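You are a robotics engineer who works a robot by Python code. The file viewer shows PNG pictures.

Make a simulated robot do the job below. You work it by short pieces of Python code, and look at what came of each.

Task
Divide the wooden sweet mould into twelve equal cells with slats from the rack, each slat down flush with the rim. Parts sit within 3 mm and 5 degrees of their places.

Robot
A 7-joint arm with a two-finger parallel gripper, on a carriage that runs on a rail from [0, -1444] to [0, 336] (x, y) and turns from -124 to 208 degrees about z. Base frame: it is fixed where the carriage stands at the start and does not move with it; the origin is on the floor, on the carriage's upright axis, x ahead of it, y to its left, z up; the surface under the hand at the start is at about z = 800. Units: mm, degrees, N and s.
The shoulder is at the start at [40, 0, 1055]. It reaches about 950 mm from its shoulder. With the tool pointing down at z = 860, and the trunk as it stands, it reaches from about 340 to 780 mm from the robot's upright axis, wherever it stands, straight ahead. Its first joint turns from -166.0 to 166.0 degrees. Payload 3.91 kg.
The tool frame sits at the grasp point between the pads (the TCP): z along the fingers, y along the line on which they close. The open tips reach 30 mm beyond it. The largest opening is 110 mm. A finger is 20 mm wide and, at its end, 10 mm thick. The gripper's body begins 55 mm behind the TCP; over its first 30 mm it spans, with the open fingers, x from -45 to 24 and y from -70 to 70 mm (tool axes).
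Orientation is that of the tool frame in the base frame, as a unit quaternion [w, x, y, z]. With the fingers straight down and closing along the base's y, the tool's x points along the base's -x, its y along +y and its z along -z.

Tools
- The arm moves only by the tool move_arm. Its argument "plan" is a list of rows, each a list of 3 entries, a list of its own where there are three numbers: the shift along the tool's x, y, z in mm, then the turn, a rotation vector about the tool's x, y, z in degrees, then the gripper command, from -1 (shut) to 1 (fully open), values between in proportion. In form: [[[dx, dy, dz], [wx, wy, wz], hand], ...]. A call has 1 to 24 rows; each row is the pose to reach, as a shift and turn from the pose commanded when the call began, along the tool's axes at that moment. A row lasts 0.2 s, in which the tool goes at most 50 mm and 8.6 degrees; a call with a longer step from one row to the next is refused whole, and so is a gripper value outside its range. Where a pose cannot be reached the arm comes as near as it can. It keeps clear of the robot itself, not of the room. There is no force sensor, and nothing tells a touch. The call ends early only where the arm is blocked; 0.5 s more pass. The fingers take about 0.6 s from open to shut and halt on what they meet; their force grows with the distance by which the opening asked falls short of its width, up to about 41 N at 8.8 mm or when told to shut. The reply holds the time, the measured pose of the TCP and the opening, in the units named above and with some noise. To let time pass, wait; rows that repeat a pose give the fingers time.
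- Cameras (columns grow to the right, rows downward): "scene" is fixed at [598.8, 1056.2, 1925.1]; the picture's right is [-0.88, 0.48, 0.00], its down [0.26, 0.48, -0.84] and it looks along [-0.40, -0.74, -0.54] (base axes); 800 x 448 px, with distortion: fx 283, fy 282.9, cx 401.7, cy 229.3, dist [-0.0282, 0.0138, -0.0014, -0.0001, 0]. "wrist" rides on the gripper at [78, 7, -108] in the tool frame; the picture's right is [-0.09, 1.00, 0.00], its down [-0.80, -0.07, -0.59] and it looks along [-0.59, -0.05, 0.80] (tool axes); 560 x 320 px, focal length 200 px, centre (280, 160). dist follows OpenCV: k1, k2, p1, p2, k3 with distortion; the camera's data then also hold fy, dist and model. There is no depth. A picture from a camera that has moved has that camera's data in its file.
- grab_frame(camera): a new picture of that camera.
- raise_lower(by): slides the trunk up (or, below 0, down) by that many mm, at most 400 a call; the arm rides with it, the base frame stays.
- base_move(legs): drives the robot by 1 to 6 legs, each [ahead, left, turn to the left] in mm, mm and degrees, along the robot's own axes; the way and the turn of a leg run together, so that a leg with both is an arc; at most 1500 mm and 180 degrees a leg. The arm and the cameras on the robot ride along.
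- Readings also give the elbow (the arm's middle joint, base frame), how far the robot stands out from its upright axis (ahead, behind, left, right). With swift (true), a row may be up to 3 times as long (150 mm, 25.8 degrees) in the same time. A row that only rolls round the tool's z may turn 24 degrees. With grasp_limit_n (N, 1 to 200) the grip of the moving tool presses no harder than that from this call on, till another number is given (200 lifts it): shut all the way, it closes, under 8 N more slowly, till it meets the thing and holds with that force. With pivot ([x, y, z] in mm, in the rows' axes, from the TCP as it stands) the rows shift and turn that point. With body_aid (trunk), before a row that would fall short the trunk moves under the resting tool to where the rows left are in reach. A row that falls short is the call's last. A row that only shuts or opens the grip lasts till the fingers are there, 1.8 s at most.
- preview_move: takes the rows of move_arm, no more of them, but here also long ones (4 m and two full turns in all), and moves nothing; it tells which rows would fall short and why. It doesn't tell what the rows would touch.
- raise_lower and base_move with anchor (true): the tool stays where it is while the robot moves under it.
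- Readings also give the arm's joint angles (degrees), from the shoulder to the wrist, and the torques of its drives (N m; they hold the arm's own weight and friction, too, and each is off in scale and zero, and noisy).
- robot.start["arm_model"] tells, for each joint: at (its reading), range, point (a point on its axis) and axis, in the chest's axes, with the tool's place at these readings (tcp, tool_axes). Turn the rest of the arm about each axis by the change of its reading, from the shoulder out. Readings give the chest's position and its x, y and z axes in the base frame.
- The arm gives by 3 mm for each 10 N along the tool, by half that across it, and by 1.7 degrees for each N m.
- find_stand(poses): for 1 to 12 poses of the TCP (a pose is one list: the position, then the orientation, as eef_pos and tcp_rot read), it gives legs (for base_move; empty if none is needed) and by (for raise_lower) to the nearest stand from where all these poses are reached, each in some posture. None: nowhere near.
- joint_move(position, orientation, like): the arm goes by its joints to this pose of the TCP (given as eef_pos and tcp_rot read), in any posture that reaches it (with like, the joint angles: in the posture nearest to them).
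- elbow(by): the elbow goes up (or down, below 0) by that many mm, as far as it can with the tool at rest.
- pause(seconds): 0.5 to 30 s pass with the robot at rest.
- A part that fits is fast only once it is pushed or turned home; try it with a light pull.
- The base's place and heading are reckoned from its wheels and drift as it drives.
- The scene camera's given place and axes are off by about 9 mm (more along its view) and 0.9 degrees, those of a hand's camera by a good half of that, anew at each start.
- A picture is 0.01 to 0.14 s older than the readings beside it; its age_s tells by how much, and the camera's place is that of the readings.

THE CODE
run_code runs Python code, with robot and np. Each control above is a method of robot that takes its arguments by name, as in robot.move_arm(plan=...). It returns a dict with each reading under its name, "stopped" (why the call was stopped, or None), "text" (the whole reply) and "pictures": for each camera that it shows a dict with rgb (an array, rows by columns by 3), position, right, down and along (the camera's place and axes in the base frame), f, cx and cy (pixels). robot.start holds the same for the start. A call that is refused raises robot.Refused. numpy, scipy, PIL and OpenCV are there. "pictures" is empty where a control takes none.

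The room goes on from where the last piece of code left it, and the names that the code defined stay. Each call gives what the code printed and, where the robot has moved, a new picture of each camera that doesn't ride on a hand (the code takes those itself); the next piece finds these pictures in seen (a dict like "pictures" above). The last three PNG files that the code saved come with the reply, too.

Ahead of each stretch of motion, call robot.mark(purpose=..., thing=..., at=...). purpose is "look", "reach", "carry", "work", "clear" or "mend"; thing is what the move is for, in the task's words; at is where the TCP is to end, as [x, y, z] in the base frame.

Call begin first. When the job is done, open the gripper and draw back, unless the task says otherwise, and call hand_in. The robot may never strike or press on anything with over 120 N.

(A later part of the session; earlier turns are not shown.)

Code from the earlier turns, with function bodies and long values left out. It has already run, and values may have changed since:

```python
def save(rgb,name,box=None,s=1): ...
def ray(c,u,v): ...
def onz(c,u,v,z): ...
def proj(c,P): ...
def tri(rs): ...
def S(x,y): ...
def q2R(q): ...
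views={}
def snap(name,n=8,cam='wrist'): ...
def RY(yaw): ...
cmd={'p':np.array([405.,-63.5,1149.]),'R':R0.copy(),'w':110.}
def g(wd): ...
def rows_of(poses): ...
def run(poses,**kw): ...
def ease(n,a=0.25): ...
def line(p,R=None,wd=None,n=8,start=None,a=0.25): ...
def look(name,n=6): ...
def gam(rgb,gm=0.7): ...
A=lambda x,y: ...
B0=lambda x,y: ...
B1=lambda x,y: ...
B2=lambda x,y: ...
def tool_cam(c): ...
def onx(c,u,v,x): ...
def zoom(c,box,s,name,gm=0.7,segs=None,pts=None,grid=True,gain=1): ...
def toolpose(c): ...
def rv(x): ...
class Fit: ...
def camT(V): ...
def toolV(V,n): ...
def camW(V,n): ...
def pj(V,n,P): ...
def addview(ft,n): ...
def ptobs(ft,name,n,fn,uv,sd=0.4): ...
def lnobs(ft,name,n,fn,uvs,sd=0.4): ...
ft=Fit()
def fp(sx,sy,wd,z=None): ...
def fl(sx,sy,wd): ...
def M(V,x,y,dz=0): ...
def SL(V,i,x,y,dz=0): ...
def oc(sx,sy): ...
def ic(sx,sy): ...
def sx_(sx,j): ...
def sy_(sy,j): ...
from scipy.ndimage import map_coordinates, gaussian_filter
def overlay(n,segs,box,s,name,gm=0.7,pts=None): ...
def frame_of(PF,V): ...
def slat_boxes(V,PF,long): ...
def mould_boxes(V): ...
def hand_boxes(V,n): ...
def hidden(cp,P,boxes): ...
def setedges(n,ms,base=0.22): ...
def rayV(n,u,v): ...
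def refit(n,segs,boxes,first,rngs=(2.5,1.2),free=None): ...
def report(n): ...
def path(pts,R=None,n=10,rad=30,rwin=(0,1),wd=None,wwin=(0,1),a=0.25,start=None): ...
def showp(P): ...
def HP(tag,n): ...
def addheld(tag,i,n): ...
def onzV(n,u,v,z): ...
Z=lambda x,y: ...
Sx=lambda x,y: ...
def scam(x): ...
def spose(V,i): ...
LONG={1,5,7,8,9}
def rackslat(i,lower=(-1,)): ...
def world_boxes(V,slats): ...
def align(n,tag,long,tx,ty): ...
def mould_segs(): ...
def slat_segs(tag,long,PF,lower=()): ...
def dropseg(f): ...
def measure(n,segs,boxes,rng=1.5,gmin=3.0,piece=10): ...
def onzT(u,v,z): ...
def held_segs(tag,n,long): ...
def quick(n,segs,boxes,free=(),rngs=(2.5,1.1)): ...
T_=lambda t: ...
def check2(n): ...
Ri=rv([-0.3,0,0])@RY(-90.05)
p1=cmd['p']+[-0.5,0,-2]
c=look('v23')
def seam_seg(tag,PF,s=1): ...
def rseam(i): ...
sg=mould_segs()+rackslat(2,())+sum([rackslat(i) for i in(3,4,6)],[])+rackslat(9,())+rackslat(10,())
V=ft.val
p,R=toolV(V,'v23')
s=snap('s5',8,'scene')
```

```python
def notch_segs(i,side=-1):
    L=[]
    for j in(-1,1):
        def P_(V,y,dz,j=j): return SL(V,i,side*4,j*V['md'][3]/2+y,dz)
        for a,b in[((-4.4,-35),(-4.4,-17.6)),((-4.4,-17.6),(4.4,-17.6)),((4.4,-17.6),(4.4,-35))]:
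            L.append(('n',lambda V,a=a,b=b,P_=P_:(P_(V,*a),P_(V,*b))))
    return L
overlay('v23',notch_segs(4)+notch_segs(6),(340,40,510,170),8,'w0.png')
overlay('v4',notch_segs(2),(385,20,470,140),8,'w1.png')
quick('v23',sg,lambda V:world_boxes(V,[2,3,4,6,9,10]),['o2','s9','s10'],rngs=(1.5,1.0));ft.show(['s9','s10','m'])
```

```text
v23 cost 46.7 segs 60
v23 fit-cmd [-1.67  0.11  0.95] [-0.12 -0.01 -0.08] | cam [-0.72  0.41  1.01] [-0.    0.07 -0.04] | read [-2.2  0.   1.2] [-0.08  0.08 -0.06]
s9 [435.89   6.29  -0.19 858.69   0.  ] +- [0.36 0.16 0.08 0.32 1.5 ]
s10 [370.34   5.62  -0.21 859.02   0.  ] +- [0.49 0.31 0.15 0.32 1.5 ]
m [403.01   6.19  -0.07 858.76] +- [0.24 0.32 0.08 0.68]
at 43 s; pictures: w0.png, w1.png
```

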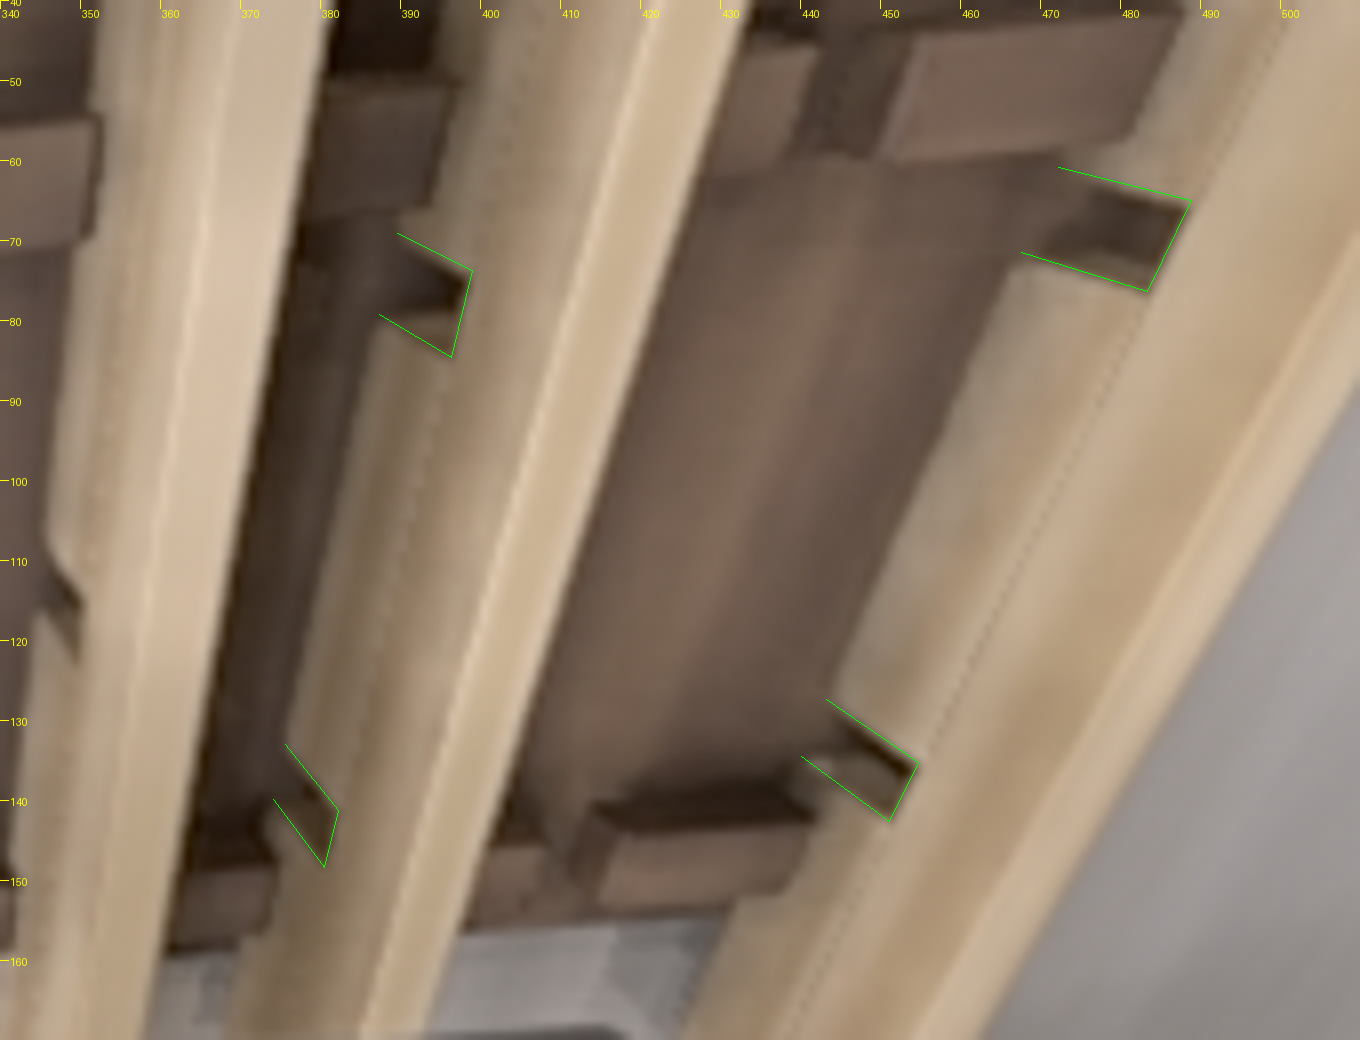

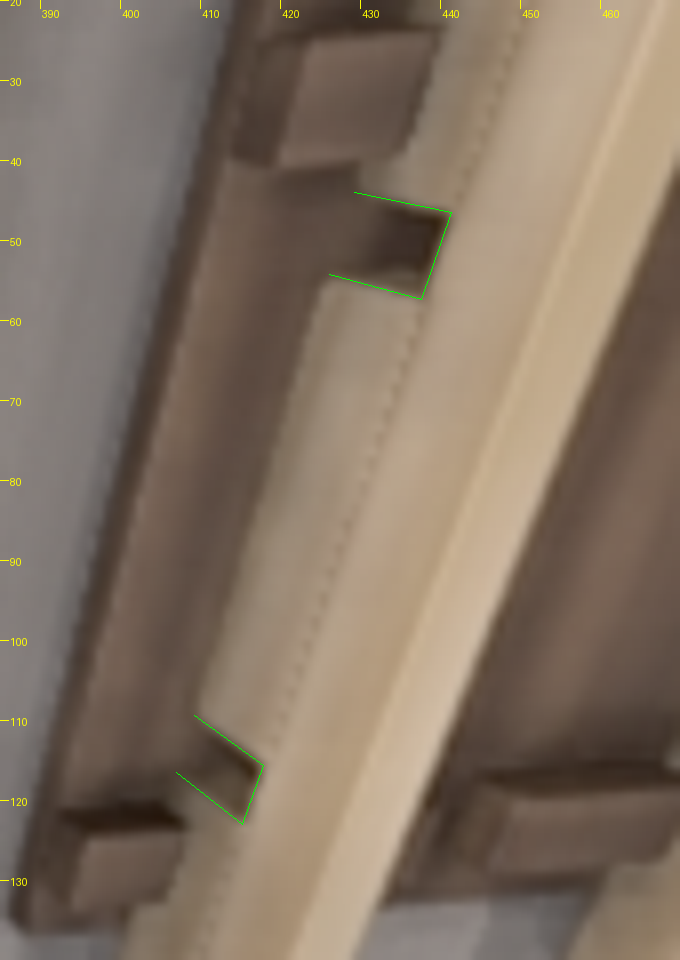

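```python
Rg=RY(-90.0);pg=np.array([588.9,20,846.6])
r=run(line(pg,Rg,20,n=4,a=0.4)+[(pg,Rg,20),(pg,Rg,0)])
c=look('v24');addview(ft,'v24')
sg=mould_segs()+sum([rackslat(i) for i in(3,4,6)],[])+rackslat(9,())+rackslat(10,())
quick('v24',sg,lambda V:world_boxes(V,[2,3,4,6,9,10]),[],rngs=(3,1.5,1.0));addheld('3',2,'v24')
def seam_v(n,u0=254,u1=265,vr=(1,25)):
    im=views[n]['rgb'].mean(2);vs=np.arange(vr[0],vr[1],0.1);us=np.arange(u0,u1,0.5)
    pr=map_coordinates(im,[vs[:,None]-0.09*(us[None,:]-us.mean())-.5,us[None,:]+0.12*vs[:,None]-.5],order=3,mode='nearest').mean(1)
    d=pr[15:-15]-(pr[:-30]+pr[30:])/2;i=d.argmin();print('seam contrast',d[i].round(1),'v',vs[15+i].round(2))
    return us.mean()+0.12*vs[15+i],vs[15+i]
u,v=seam_v('v24');print(onzT(u,v,ft.val['h3'][2]))
zoom(c,(235,0,295,60),12,'w0.png',pts=[(u,v)]);
```

```text
t 44.4 stopped None pos [588.1, 21.2, 846.6] err [-0.8  1.2  0. ] rot err [ 0.    0.   -0.16] w 7.0
  q [-11.5, 44.4, -12.8, 96.7, 13.8, 40.5, 81.8] tau [-0.13, -20.7, -1.63, -5.58, 0.04, 0.13, 0.07] chest [-0.2, 0.6, 1056.9]
v24 cost 30.7 segs 27
v24 fit-cmd [-1.5   0.84 -0.54] [-0.16  0.02 -0.11] | cam [-1.38  2.19 -1.56] [-0.01  0.15 -0.14] | read [-0.8  1.2  0. ] [ 0.    0.   -0.16]
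held offset [-14.91   0.51   3.81] dir [ 1. -0. -0.]
seam contrast -11.6 v 12.0
[74.25  0.58  3.81]
at 44 s; pictures: scene, w0.png
```

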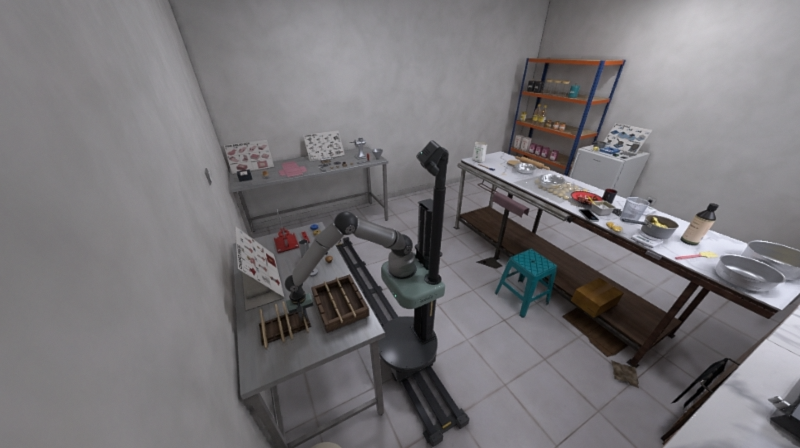

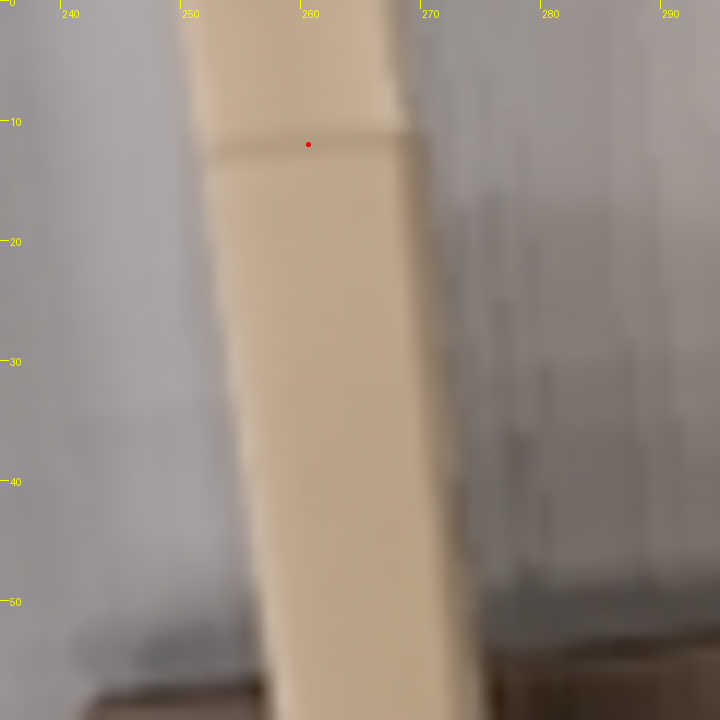

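```python
def sethold(tag,n):
    u,v=seam_v(n);h=ft.val['h'+tag].copy();hx=onzT(u,v,h[2])[0]-89.0
    print('seam gives',hx,'rack gives',h[0]);h[0]=hx;h[1]=0.1
    ft.par('h'+tag,h,[0.2,0.3,0.6,0.3,0.3,0.15]);return hx
hx=sethold('3','v24')
def slot_xy(j): return M(ft.val,0,j*ft.val['md'][4])
t=slot_xy(-1);print(t)
robot.mark(purpose='carry',thing='first short slat',at=[round(t[0]+hx,1),round(t[1],1),863])
P=path([[588.9,20,926],[t[0]+hx+0.3,t[1]-0.4,926],[t[0]+hx+0.3,t[1]-0.4,902]],RY(-0.1),n=20,rad=[32,20],rwin=(.22,.92),a=0.25)
showp(P)
r=run(P)
c=look('v25');addview(ft,'v25')
sg=mould_segs()+rackslat(9,())+rackslat(10,())
overlay('v25',sg+slat_segs('h',False,HP('3','v25')),(120,0,520,190),3.8,'w0.png');
```

```text
seam contrast -11.6 v 12.0
seam gives -14.752779215050637 rack gives -14.908807725686653
[402.93 -55.75 858.76]
[588.9   20.   848.61] -90.0 0.0
[588.9   20.   854.59] -90.0 0.0
[588.9   20.   864.55] -90.0 0.0
[588.9   20.   878.49] -90.0 0.0
[588.84  19.98 896.4 ] -89.5 0.0
[583.65  18.01 915.19] -86.3 0.0
[568.07  12.09 925.11] -80.3 0.0
[549.54   5.05 926.  ] -72.3 0.0
[530.96  -2.01 926.  ] -64.3 0.0
[512.38  -9.07 926.  ] -56.3 0.0
[493.79 -16.14 926.  ] -48.2 0.0
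[475.21 -23.2  926.  ] -40.2 0.0
[456.63 -30.26 926.  ] -32.2 0.0
[438.04 -37.32 926.  ] -24.2 0.0
[419.46 -44.38 926.  ] -16.1 0.0
[402.77 -50.72 925.67] -8.3 0.0
[391.71 -54.92 919.17] -2.9 0.0
[388.68 -56.07 909.9 ] -0.3 0.0
[388.48 -56.15 903.97] -0.1 0.0
[388.48 -56.15 902.  ] -0.1 0.0
t 48.7 stopped None pos [388.6, -54.9, 903.3] err [0.12 1.25 1.3 ] rot err [ 0.    0.   -0.01] w 7.0
  q [11.7, 17.3, 3.1, 134.5, -2.0, 28.3, -6.9] tau [0.31, -12.19, 0.12, -4.55, 0.09, -0.03, 0.06] chest [-0.3, 0.6, 1056.9]
at 49 s; pictures: scene, w0.png
```

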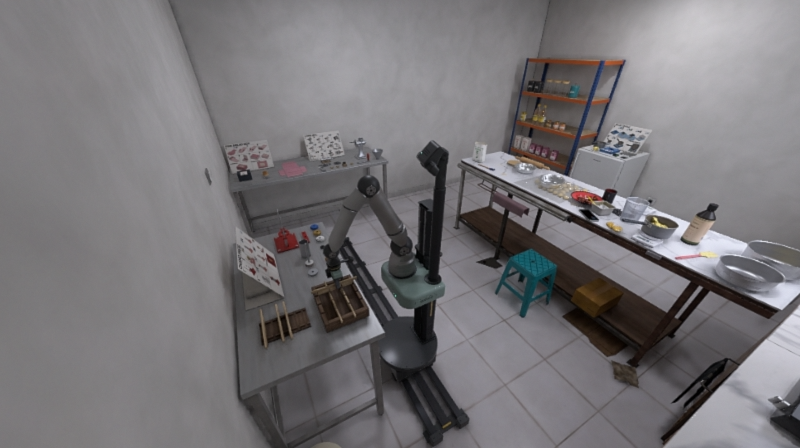

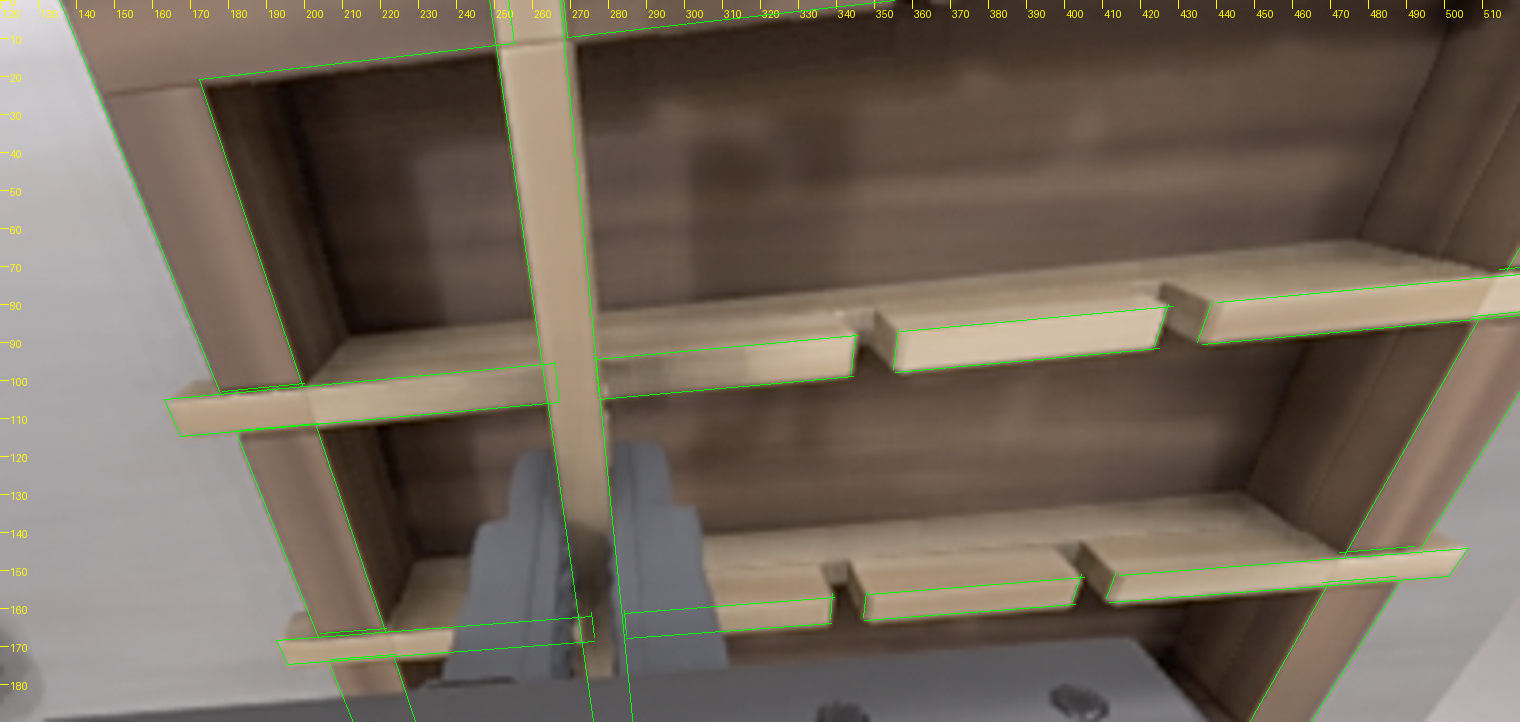

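```python
placed=[]
def PS(i):   # placed short slats: yaw about 90
    return lambda V,x,y,dz:SL(V,i,x,y,dz)
def msegs(): return [s for s in mould_segs() if not s[0].startswith('ky') and not(placed and s[0].startswith('kx'))]
def checkS(n,tag,j,take=True,free=()):
    if take: look(n)
    S_=msegs()+rackslat(9,())+rackslat(10,())+sum([rackslat(i,()) for i in placed],[])
    if 'pose_'+n not in ft.val: addview(ft,n)
    ft.pr['pose_'+n]=(np.zeros(6),np.array([.7,.7,.7,.1,.1,.1]))
    quick(n,S_+held_segs(tag,n,False),lambda V:world_boxes(V,[9,10]+placed)+slat_boxes(V,HP(tag,n),False),['h'+tag]+list(free),rngs=(3,1.5,1.0));ft.show(['h'+tag]+list(free))
    u,v=seam_v(n);print('seam ->',onzT(u,v,ft.val['h'+tag][2])[0]-89)
    overlay(n,S_+slat_segs('h',False,HP(tag,n)),(20,0,540,190),2.9,'w0.png')
    zoom(views[n],(225,0,305,50),10,'w1.png')
    return align(n,tag,False,0,j*ft.val['md'][4])
e=checkS('v25','3',-1,False,['s9','s10'])
```

```text
v25 cost 37.2 segs 40
v25 fit-cmd [-1.26  1.51  1.27] [ 0.05  0.04 -0.02] | cam [-0.79  1.7   1.05] [0.04 0.1  0.01] | read [0.12 1.25 1.3 ] [ 0.    0.   -0.01]
h3 [-14.75   0.28   3.89  -0.     0.15   0.03] +- [0.2  0.13 0.59 0.3  0.3  0.1 ]
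s9 [435.51   6.52  -0.04 858.66   0.  ] +- [0.22 0.21 0.07 0.27 1.5 ]
s10 [369.56   5.7   -0.08 858.88   0.  ] +- [0.11 0.19 0.05 0.24 1.5 ]
seam contrast -34.7 v 11.1
seam -> -14.415113221149113
v25 slat top (end, mid, end) less its place: [97.91  1.21 40.29] [-0.96  1.36 40.6 ] [-99.83   1.5   40.92]
at 49 s; pictures: w0.png, w1.png
```

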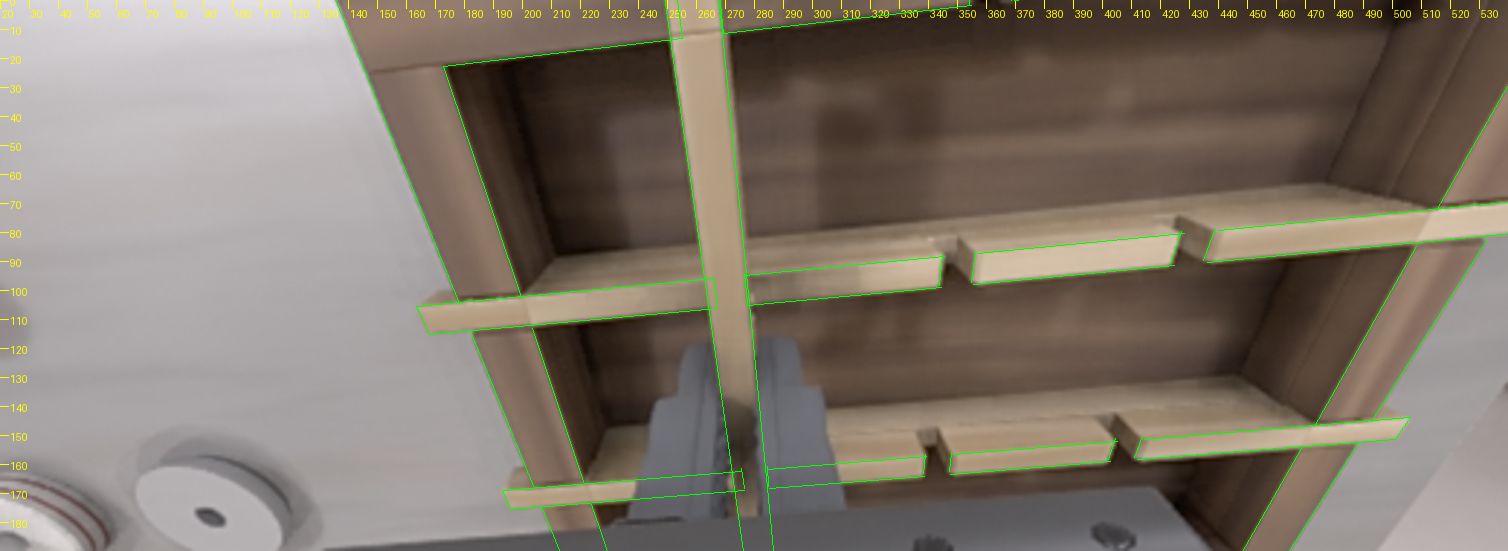

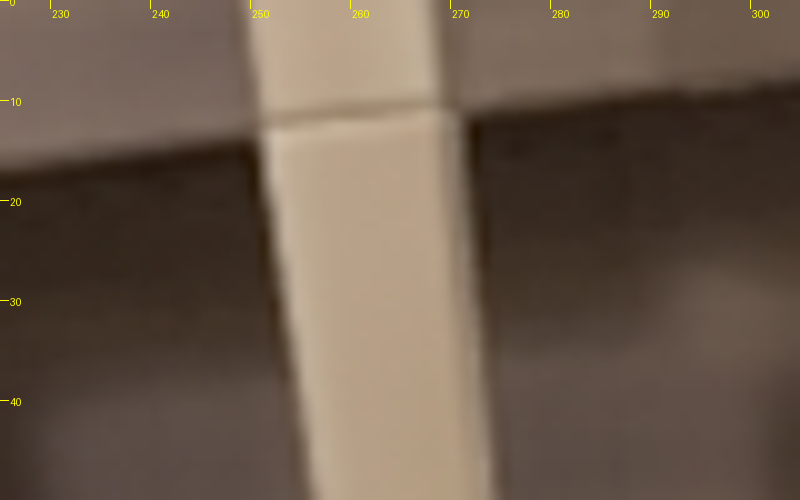

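```python
ft.val['h3'][0]=-14.6;ft.pr['h3'][0][0]=-14.6
def step(d,R,n=3,lead=1.5):
    d=np.array(d,float);p1=cmd['p']+[d[0],d[1],-lead]
    return run([(p1,R,0)]+line(cmd['p']+d,R,n=n,a=0.4,start=(p1,R,0)))
r=step([1.0,-1.25,-15.6],rv([0,-0.1,0])@RY(-0.05))
e=checkS('v26','3',-1,True,['s9','s10'])
```

```text
t 50.0 stopped None pos [389.1, -55.2, 887.0] err [-0.38  2.2   0.6 ] rot err [ 0.    0.1  -0.18] w 7.0
  q [11.6, 20.0, 2.8, 134.8, -2.3, 25.4, -6.6] tau [0.16, -12.32, 0.25, -4.36, 0.04, -0.07, 0.0] chest [-0.2, 0.6, 1056.9]
v26 cost 42.9 segs 30
v26 fit-cmd [-1.73  1.95 -0.18] [ 0.04  0.14 -0.19] | cam [-0.84  1.74  0.41] [-0.02  0.17 -0.19] | read [-0.38  2.2   0.6 ] [ 0.    0.1  -0.18]
h3 [-14.6    0.27   3.88  -0.     0.16   0.  ] +- [0.2  0.13 0.59 0.3  0.3  0.1 ]
s9 [435.71   6.48   0.08 858.71   0.  ] +- [0.42 0.75 0.18 0.52 1.5 ]
s10 [369.81   5.96  -0.11 858.57  -0.  ] +- [0.12 0.17 0.05 0.26 1.5 ]
seam contrast -34.4 v 11.1
seam -> -14.41515421846448
v26 slat top (end, mid, end) less its place: [98.28  0.22 23.22] [-0.59  0.52 23.56] [-99.46   0.81  23.9 ]
at 50 s; pictures: scene, w0.png, w1.png
```

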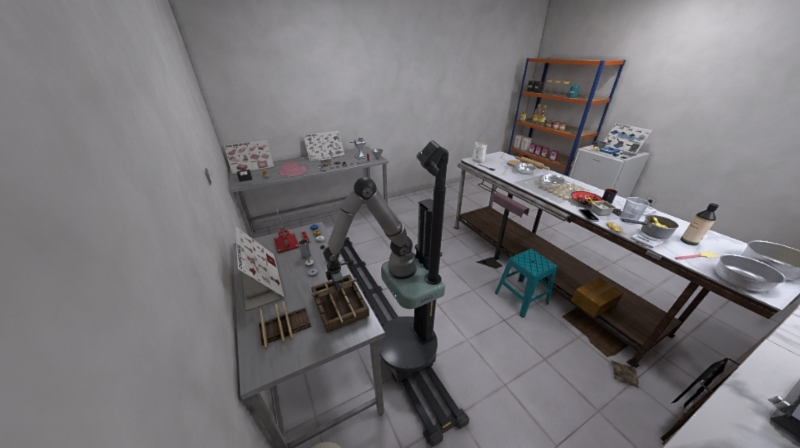

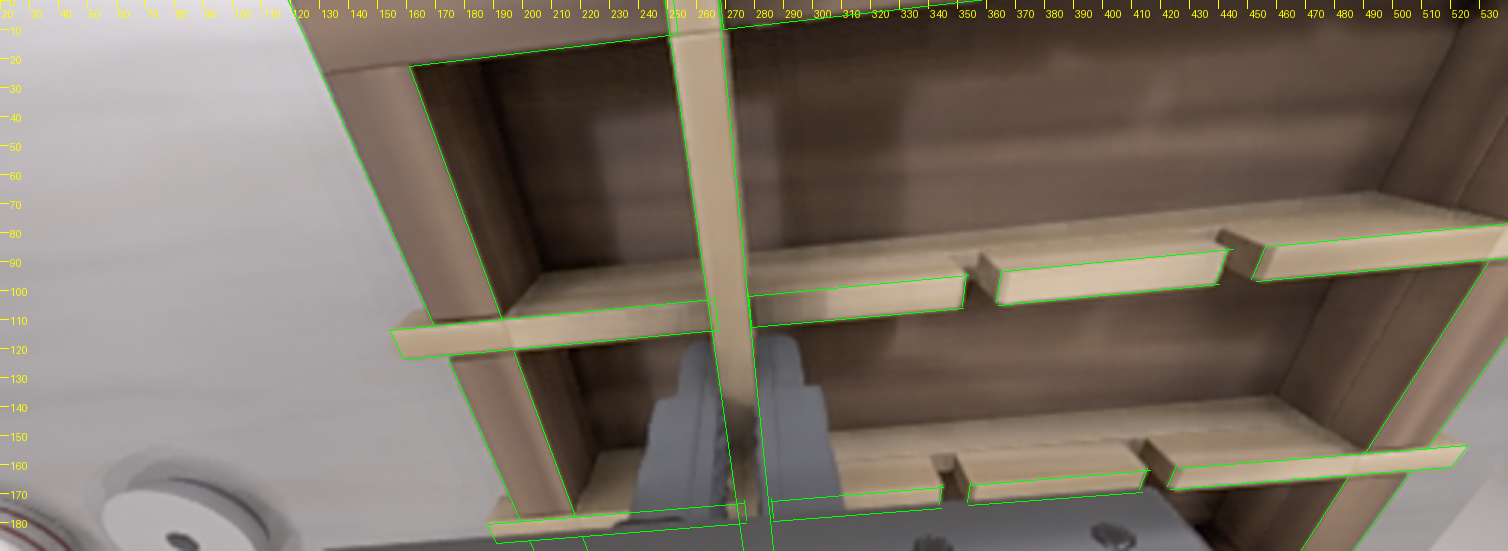

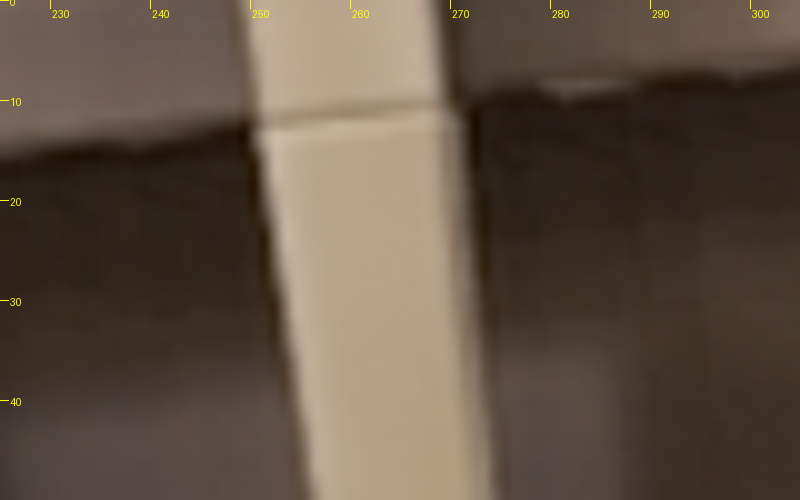

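```python
r=step([0.6,-0.45,-8.5],rv([0,-0.25,0])@RY(0.08),n=3,lead=0.5)
e=checkS('v27','3',-1,True)
```

```text
t 51.1 stopped None pos [389.1, -57.0, 878.0] err [-0.98  0.85  0.1 ] rot err [-0.23 -0.09 -0.08] w 7.0
  q [11.5, 21.1, 2.6, 135.0, -2.6, 23.6, -6.7] tau [0.27, -12.75, -0.39, -5.61, -0.03, -0.41, 0.16] chest [-0.3, 0.7, 1057.0]
v27 cost 47.9 segs 28
v27 fit-cmd [-2.2   0.74 -0.05] [ 0.19  0.02 -0.13] | cam [-1.27  1.8   0.5 ] [-0.2  -0.02 -0.14] | read [-0.98  0.85  0.1 ] [-0.23 -0.09 -0.08]
h3 [-14.6    0.24   3.87  -0.     0.16  -0.01] +- [0.2  0.13 0.59 0.3  0.3  0.09]
seam contrast -34.2 v 11.1
seam -> -14.415304892164755
v27 slat top (end, mid, end) less its place: [98.44 -1.07 15.39] [-0.43 -1.12 15.27] [-99.31  -1.17  15.16]
at 51 s; pictures: scene, w0.png, w1.png
```

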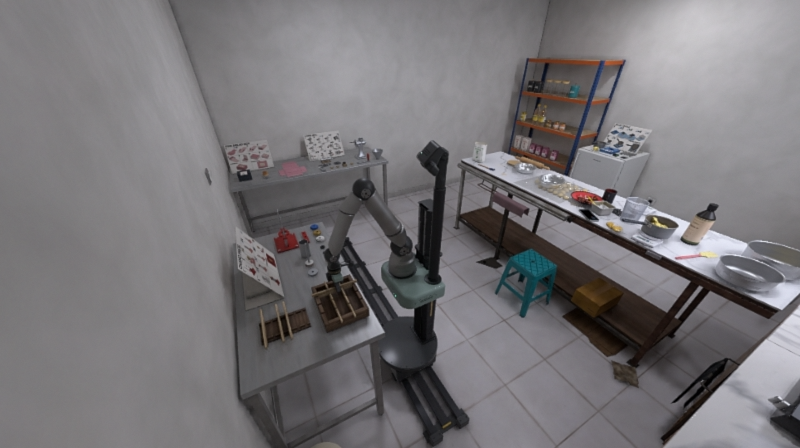

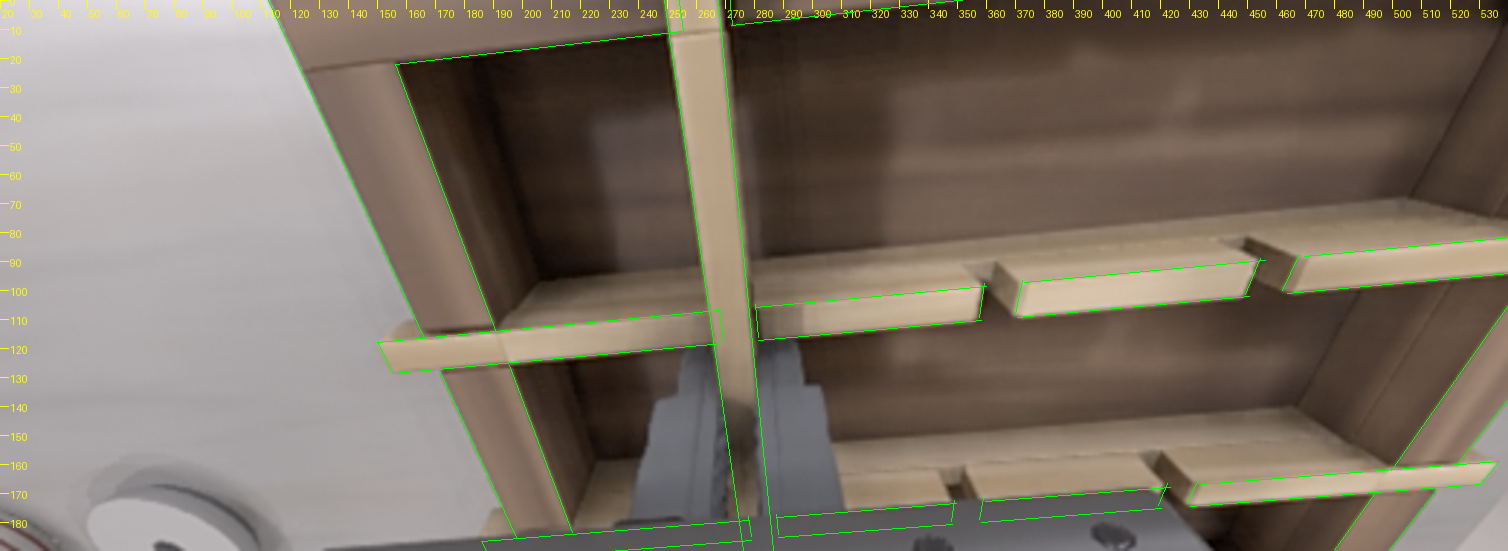

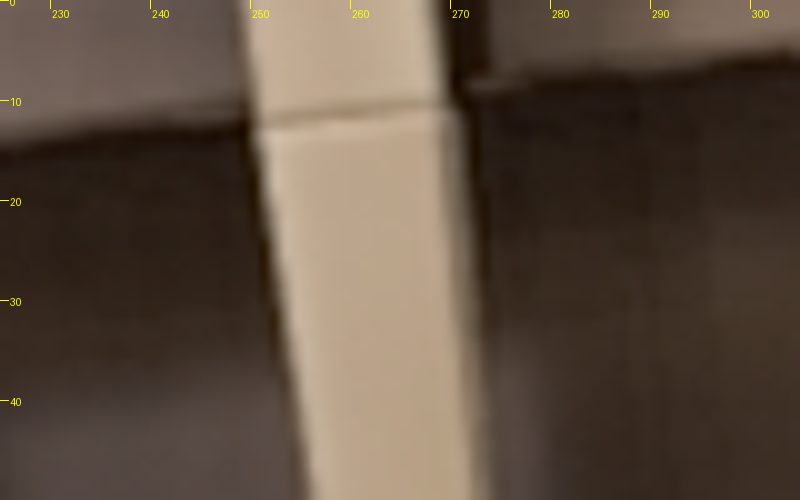

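```python
r=step([-0.1,0.9,-15.3],rv([0,-0.2,0])@RY(0.05),n=4,lead=0.7)
e=checkS('v28','3',-1,True,['s9','s10'])
```

```text
t 52.4 stopped None pos [388.1, -56.3, 862.4] err [-1.88  0.65 -0.2 ] rot err [-0.11 -0.03 -0.05] w 7.0
  q [11.3, 23.5, 2.4, 135.1, -2.8, 21.2, -6.5] tau [0.48, -13.21, -0.69, -5.66, -0.1, -0.43, 0.06] chest [-0.3, 0.7, 1056.9]
v28 cost 37.8 segs 31
v28 fit-cmd [-1.98  0.91  0.65] [-0.05 -0.05 -0.07] | cam [-2.19  0.35  0.97] [-0.07 -0.06 -0.1 ] | read [-1.88  0.65 -0.2 ] [-0.11 -0.03 -0.05]
h3 [-14.6    0.26   3.88  -0.     0.17  -0.03] +- [0.2  0.13 0.59 0.3  0.3  0.09]
s9 [435.77   6.35   0.05 858.43  -0.  ] +- [0.42 0.74 0.17 0.43 1.5 ]
s10 [370.14   5.94  -0.   858.7   -0.  ] +- [0.11 0.15 0.06 0.19 1.5 ]
seam contrast -33.6 v 11.0
seam -> -14.37788788729604
v28 slat top (end, mid, end) less its place: [98.55  0.09  0.81] [-0.32 -0.04  0.67] [-99.19  -0.17   0.53]
at 52 s; pictures: scene, w0.png, w1.png
```

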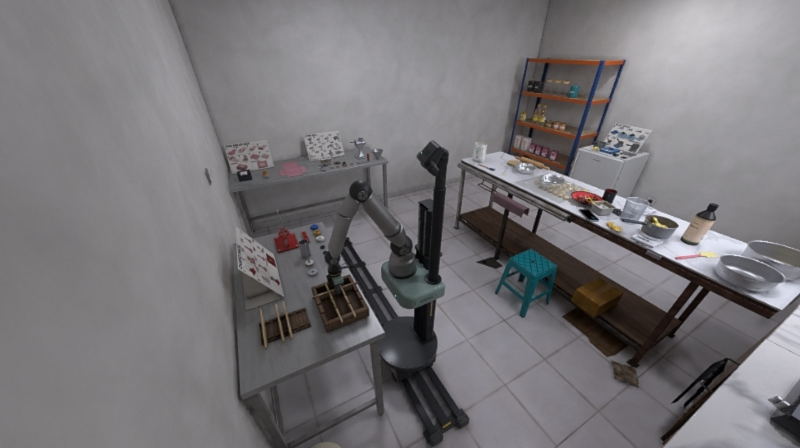

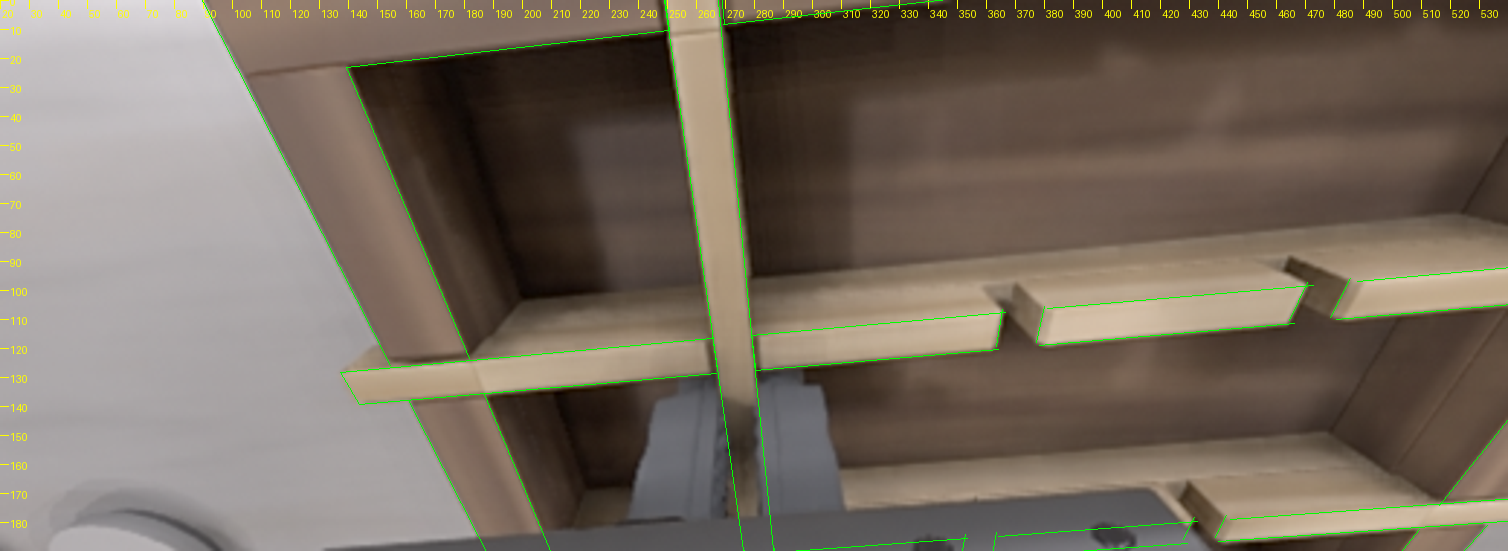

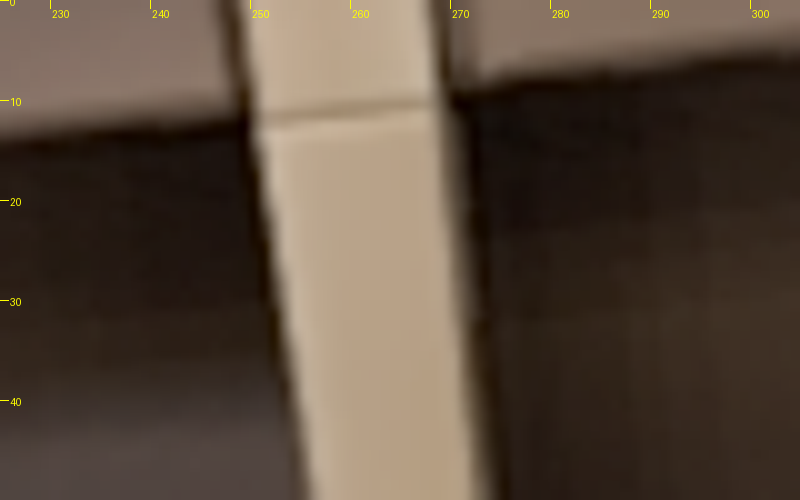

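```python
def release_and_go(i,name,prev,n):
    p0=cmd['p'].copy()
    robot.mark(purpose='clear',thing=prev,at=[round(p0[0],1),round(p0[1],1),905])
    run([(p0,cmd['R'],22)])
    s=spose(ft.val,i);print(s)
    robot.mark(purpose='reach',thing=name,at=[round(s[0],1),20,847])
    P=path([[p0[0],p0[1],915],[s[0]+0.6,s[1]+13.6,915],[s[0]+0.6,s[1]+13.6,888]],RY(-90.1),n=n,rad=[26,24],wd=20,rwin=(.17,.96),a=0.22)
    return run(P)
r=release_and_go(4,'second short slat','first short slat',17)
ft.par('s11',[402.5,-55.8,89.93,858.8,0],[1,.6,.2,1.5,1.5]);placed.append(11)
c=look('v29');addview(ft,'v29')
sg=mould_segs()+rackslat(3,(1,))+rackslat(4,())+rackslat(6)
quick('v29',sg,lambda V:world_boxes(V,[3,4,6,9,10]),['o4'],rngs=(3,1.5,1.0))
V=ft.val;p,R=toolV(V,'v29');print('slat in tool',[R.T@(SL(V,4,0,y)-p) for y in(-100,0,100)],spose(V,4))
overlay('v29',sg+rseam(3)+rseam(4)+rseam(6),(0,0,560,190),2.8,'w0.png');
s=snap('s6',8,'scene');zoom(s,(295,268,380,345),11,'s0.png',gain=1.5,gm=0.8);
```

```text
t 53.0 stopped None pos [389.9, -56.2, 863.6] err [-0.08  0.75  1.  ] rot err [-0.11 -0.03 -0.05] w 22.2
  q [11.4, 23.6, 2.4, 134.9, -2.8, 21.3, -6.5] tau [-0.68, -13.81, -0.42, -3.59, -0.08, 0.08, 0.14] chest [-0.2, 0.6, 1056.9]
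[695.63   5.66  -0.19 842.29   0.  ]
t 56.8 stopped None pos [695.2, 19.5, 887.5] err [-1.03  0.24 -0.5 ] rot err [-0.08  0.24  0.26] w 21.2
  q [-9.8, 54.8, -14.9, 67.7, 14.0, 59.4, 83.7] tau [-0.26, -24.66, -1.83, -7.27, 0.01, -0.09, 0.05] chest [-0.1, 0.6, 1056.6]
v29 cost 46.3 segs 26
v29 fit-cmd [-1.29  0.31 -1.45] [-0.12  0.23  0.12] | cam [-0.64  0.21 -0.26] [-0.23  0.24  0.14] | read [-1.03  0.24 -0.5 ] [-0.08  0.24  0.26]
slat in tool [array([-113.79,    1.  ,   44.5 ]), array([-13.79,   1.15,  44.29]), array([86.21,  1.31, 44.07])] [695.92   5.67  -0.06 842.29   0.  ]
at 57 s; pictures: scene, w0.png, s0.png
```

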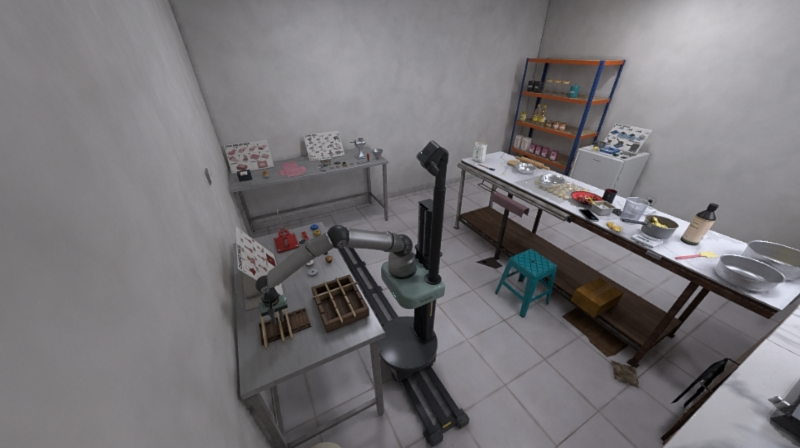

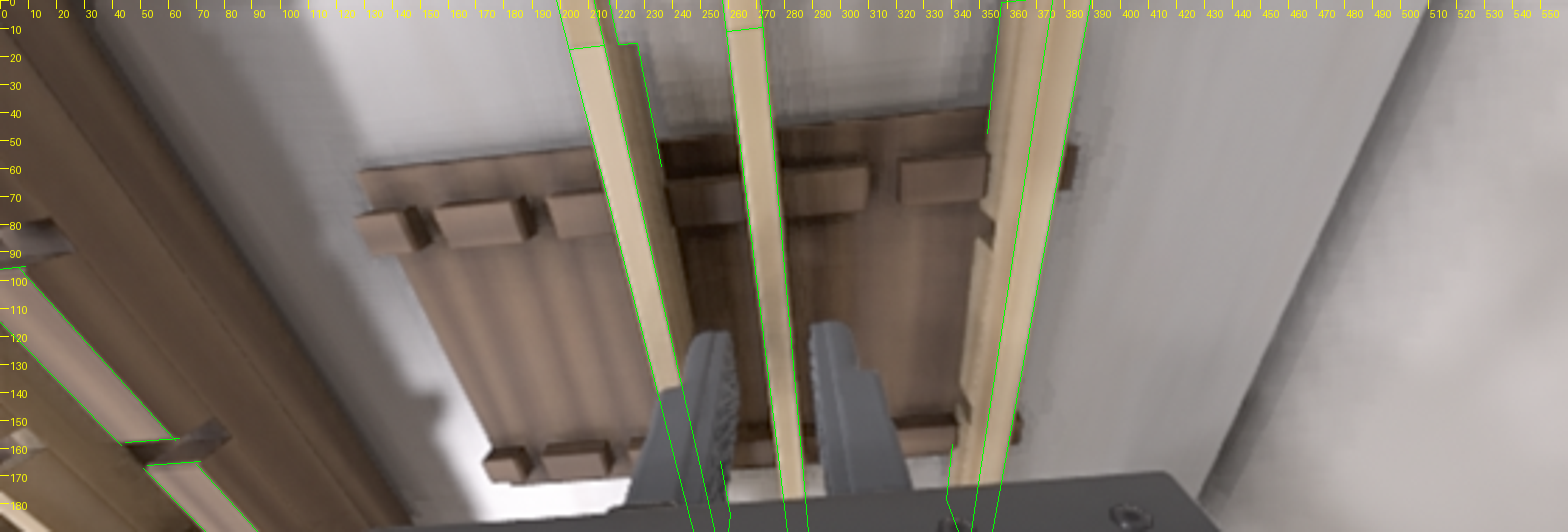

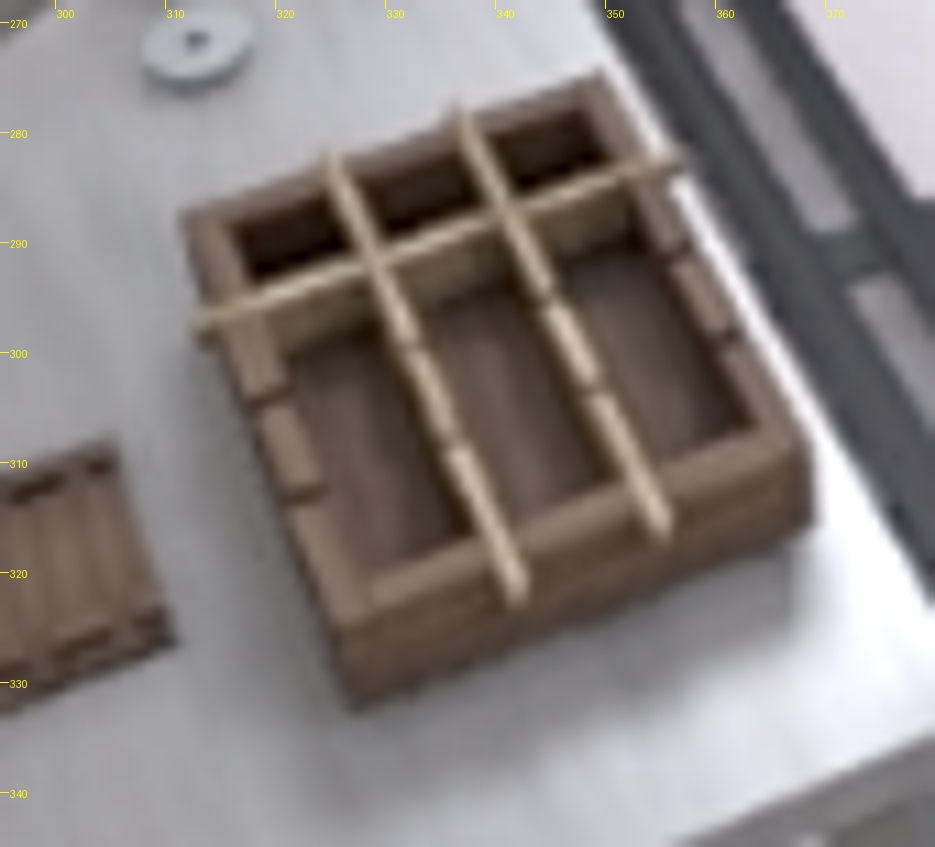

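```python
def grip_short(i,tag,n,dx,others,yaw=-90.1):
    Rg=rv([0,-0.15,0])@RY(yaw);pg=np.array([cmd['p'][0]+dx,cmd['p'][1],847.0])
    r=run(line(pg,Rg,20,n=4,a=0.4)+[(pg,Rg,20),(pg,Rg,0)])
    look(n);addview(ft,n)
    S_=mould_segs()+sum([rackslat(k,(1,) if k<i else (-1,)) for k in others],[])
    quick(n,S_,lambda V:world_boxes(V,others+[i]),[],rngs=(3,1.5,1.0));addheld(tag,i,n)
    hx=sethold(tag,n);zoom(views[n],(225,0,305,50),10,'w1.png')
    return r,hx
def carry_short(j,hx,name,n):
    t=slot_xy(j);p0=cmd['p'].copy();x=t[0]+hx-0.3;y=t[1]-0.9
    robot.mark(purpose='carry',thing=name,at=[round(x,1),round(y,1),863])
    P=path([[p0[0],p0[1],926],[x,y,926],[x,y,902]],RY(-0.05),n=n,rad=[32,20],rwin=(.22,.9),a=0.25)
    return run(P)
r,hx=grip_short(4,'4','v30',0.8,[3,6])
if 5<r['width']<9.5 and -17<hx<-10:
    r=carry_short(0,hx,'second short slat',20)
    if r['width']>5: e=checkS('v31','4',0,True,['s9','s10','s11'])
```

```text
t 58.7 stopped None pos [697.4, 19.8, 847.6] err [0.37 0.54 0.6 ] rot err [ 0.08 -0.26 -0.06] w 7.1
  q [-9.5, 58.1, -14.4, 68.1, 14.8, 55.1, 83.5] tau [0.45, -24.9, -1.54, -7.55, 0.07, 0.01, 0.06] chest [-0.1, 0.6, 1056.6]
v30 cost 59.0 segs 17
v30 fit-cmd [-0.58  0.06 -0.57] [-0.06 -0.21 -0.14] | cam [ 0.06  1.58 -0.19] [-0.04 -0.27 -0.04] | read [0.37 0.54 0.6 ] [ 0.08 -0.26 -0.06]
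held offset [-13.64  -0.51   4.15] dir [ 1. -0. -0.]
seam contrast -10.3 v 9.6
seam gives -13.8519077487976 rack gives -13.644015266667196
t 62.9 stopped None pos [388.2, 5.3, 902.7] err [-0.66  0.01  0.7 ] rot err [ 0.11 -0.   -0.18] w 7.1
  q [2.3, 16.8, 3.6, 135.3, -2.0, 27.8, 3.0] tau [-0.29, -11.82, -0.12, -4.52, -0.04, -0.03, 0.09] chest [-0.1, 0.6, 1056.6]
v31 cost 41.5 segs 40
v31 fit-cmd [-1.42  0.8   1.1 ] [ 0.13 -0.09 -0.12] | cam [-1.6   1.71  1.64] [ 0.15 -0.05 -0.15] | read [-0.66  0.01  0.7 ] [ 0.11 -0.   -0.18]
h4 [-13.85   0.21   4.2   -0.     0.05   0.01] +- [0.2  0.13 0.59 0.3  0.3  0.09]
s9 [435.34   5.45   0.   858.79   0.  ] +- [0.2  0.16 0.07 0.26 1.5 ]
s10 [370.29   5.99   0.01 858.44   0.  ] +- [0.11 0.18 0.04 0.29 1.5 ]
s11 [402.5  -55.88  89.94 859.    -0.  ] +- [1.   0.37 0.06 0.79 1.5 ]
seam contrast -38.3 v 8.9
seam -> -13.591229688066406
v31 slat top (end, mid, end) less its place: [97.16 -0.12 40.22] [-1.71  0.07 40.16] [-100.58    0.26   40.11]
at 63 s; pictures: scene, w0.png, w1.png
```

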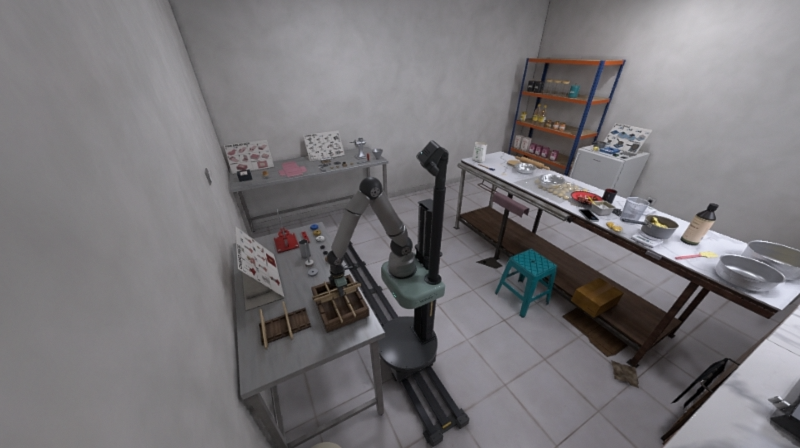

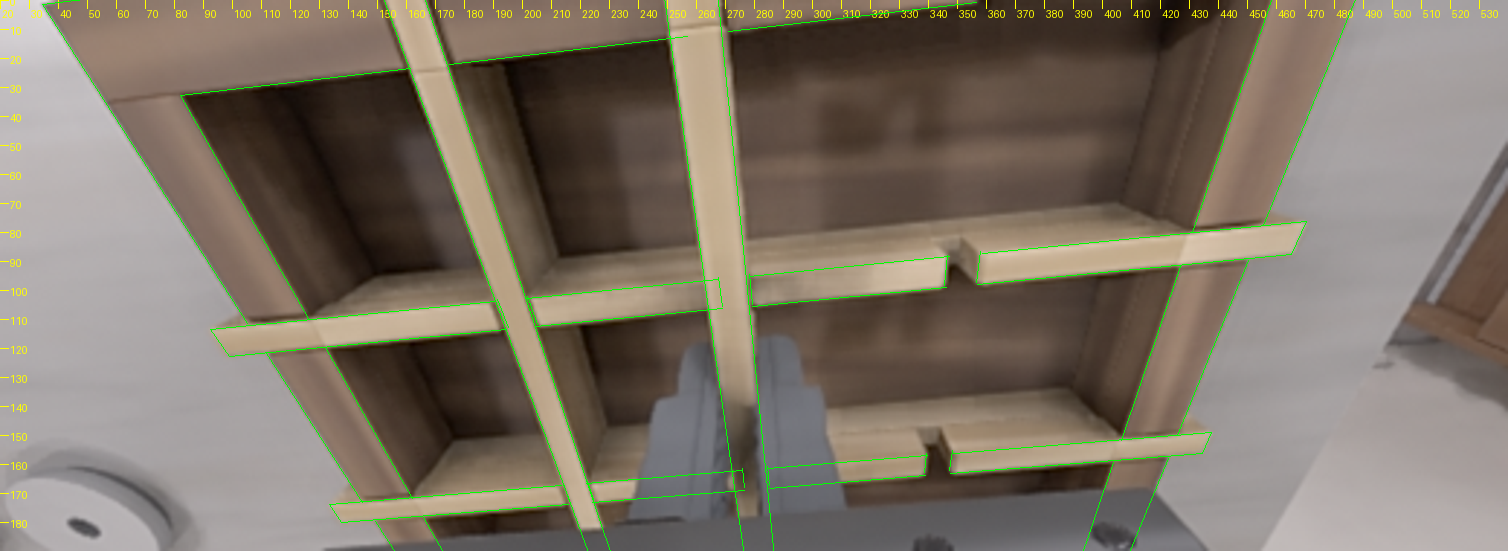

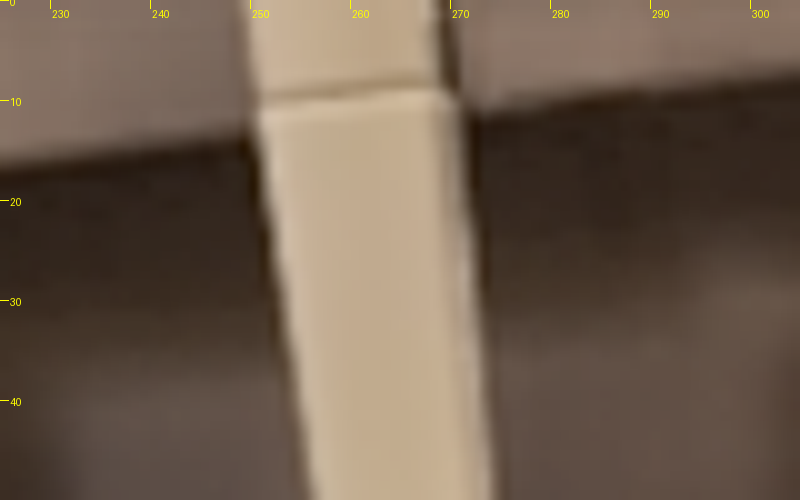

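```python
ft.val['h4'][0]=-13.75;ft.pr['h4'][0][0]=-13.75
r=step([1.2,-0.35,-15.7],RY(0.03))
e=checkS('v32','4',0,True)
```

```text
t 64.0 stopped None pos [389.2, 4.0, 885.9] err [-0.86 -0.94 -0.4 ] rot err [ 0.11  0.   -0.26] w 7.1
  q [2.3, 19.5, 3.3, 135.4, -2.3, 25.1, 3.2] tau [0.05, -11.97, 0.3, -4.91, 0.03, -0.14, 0.05] chest [-0.2, 0.6, 1056.6]
v32 cost 75.8 segs 31
v32 fit-cmd [-0.93 -0.17  0.24] [ 0.15 -0.04 -0.23] | cam [-0.25  0.03 -0.16] [ 0.11  0.03 -0.28] | read [-0.86 -0.94 -0.4 ] [ 0.11  0.   -0.26]
h4 [-13.75   0.21   4.2   -0.     0.06  -0.01] +- [0.2  0.13 0.59 0.3  0.3  0.09]
seam contrast -37.7 v 8.9
seam -> -13.59116430548741
v32 slat top (end, mid, end) less its place: [98.74 -1.45 23.55] [-0.13 -1.25 23.59] [-99.    -1.04  23.62]
at 64 s; pictures: scene, w0.png, w1.png
```

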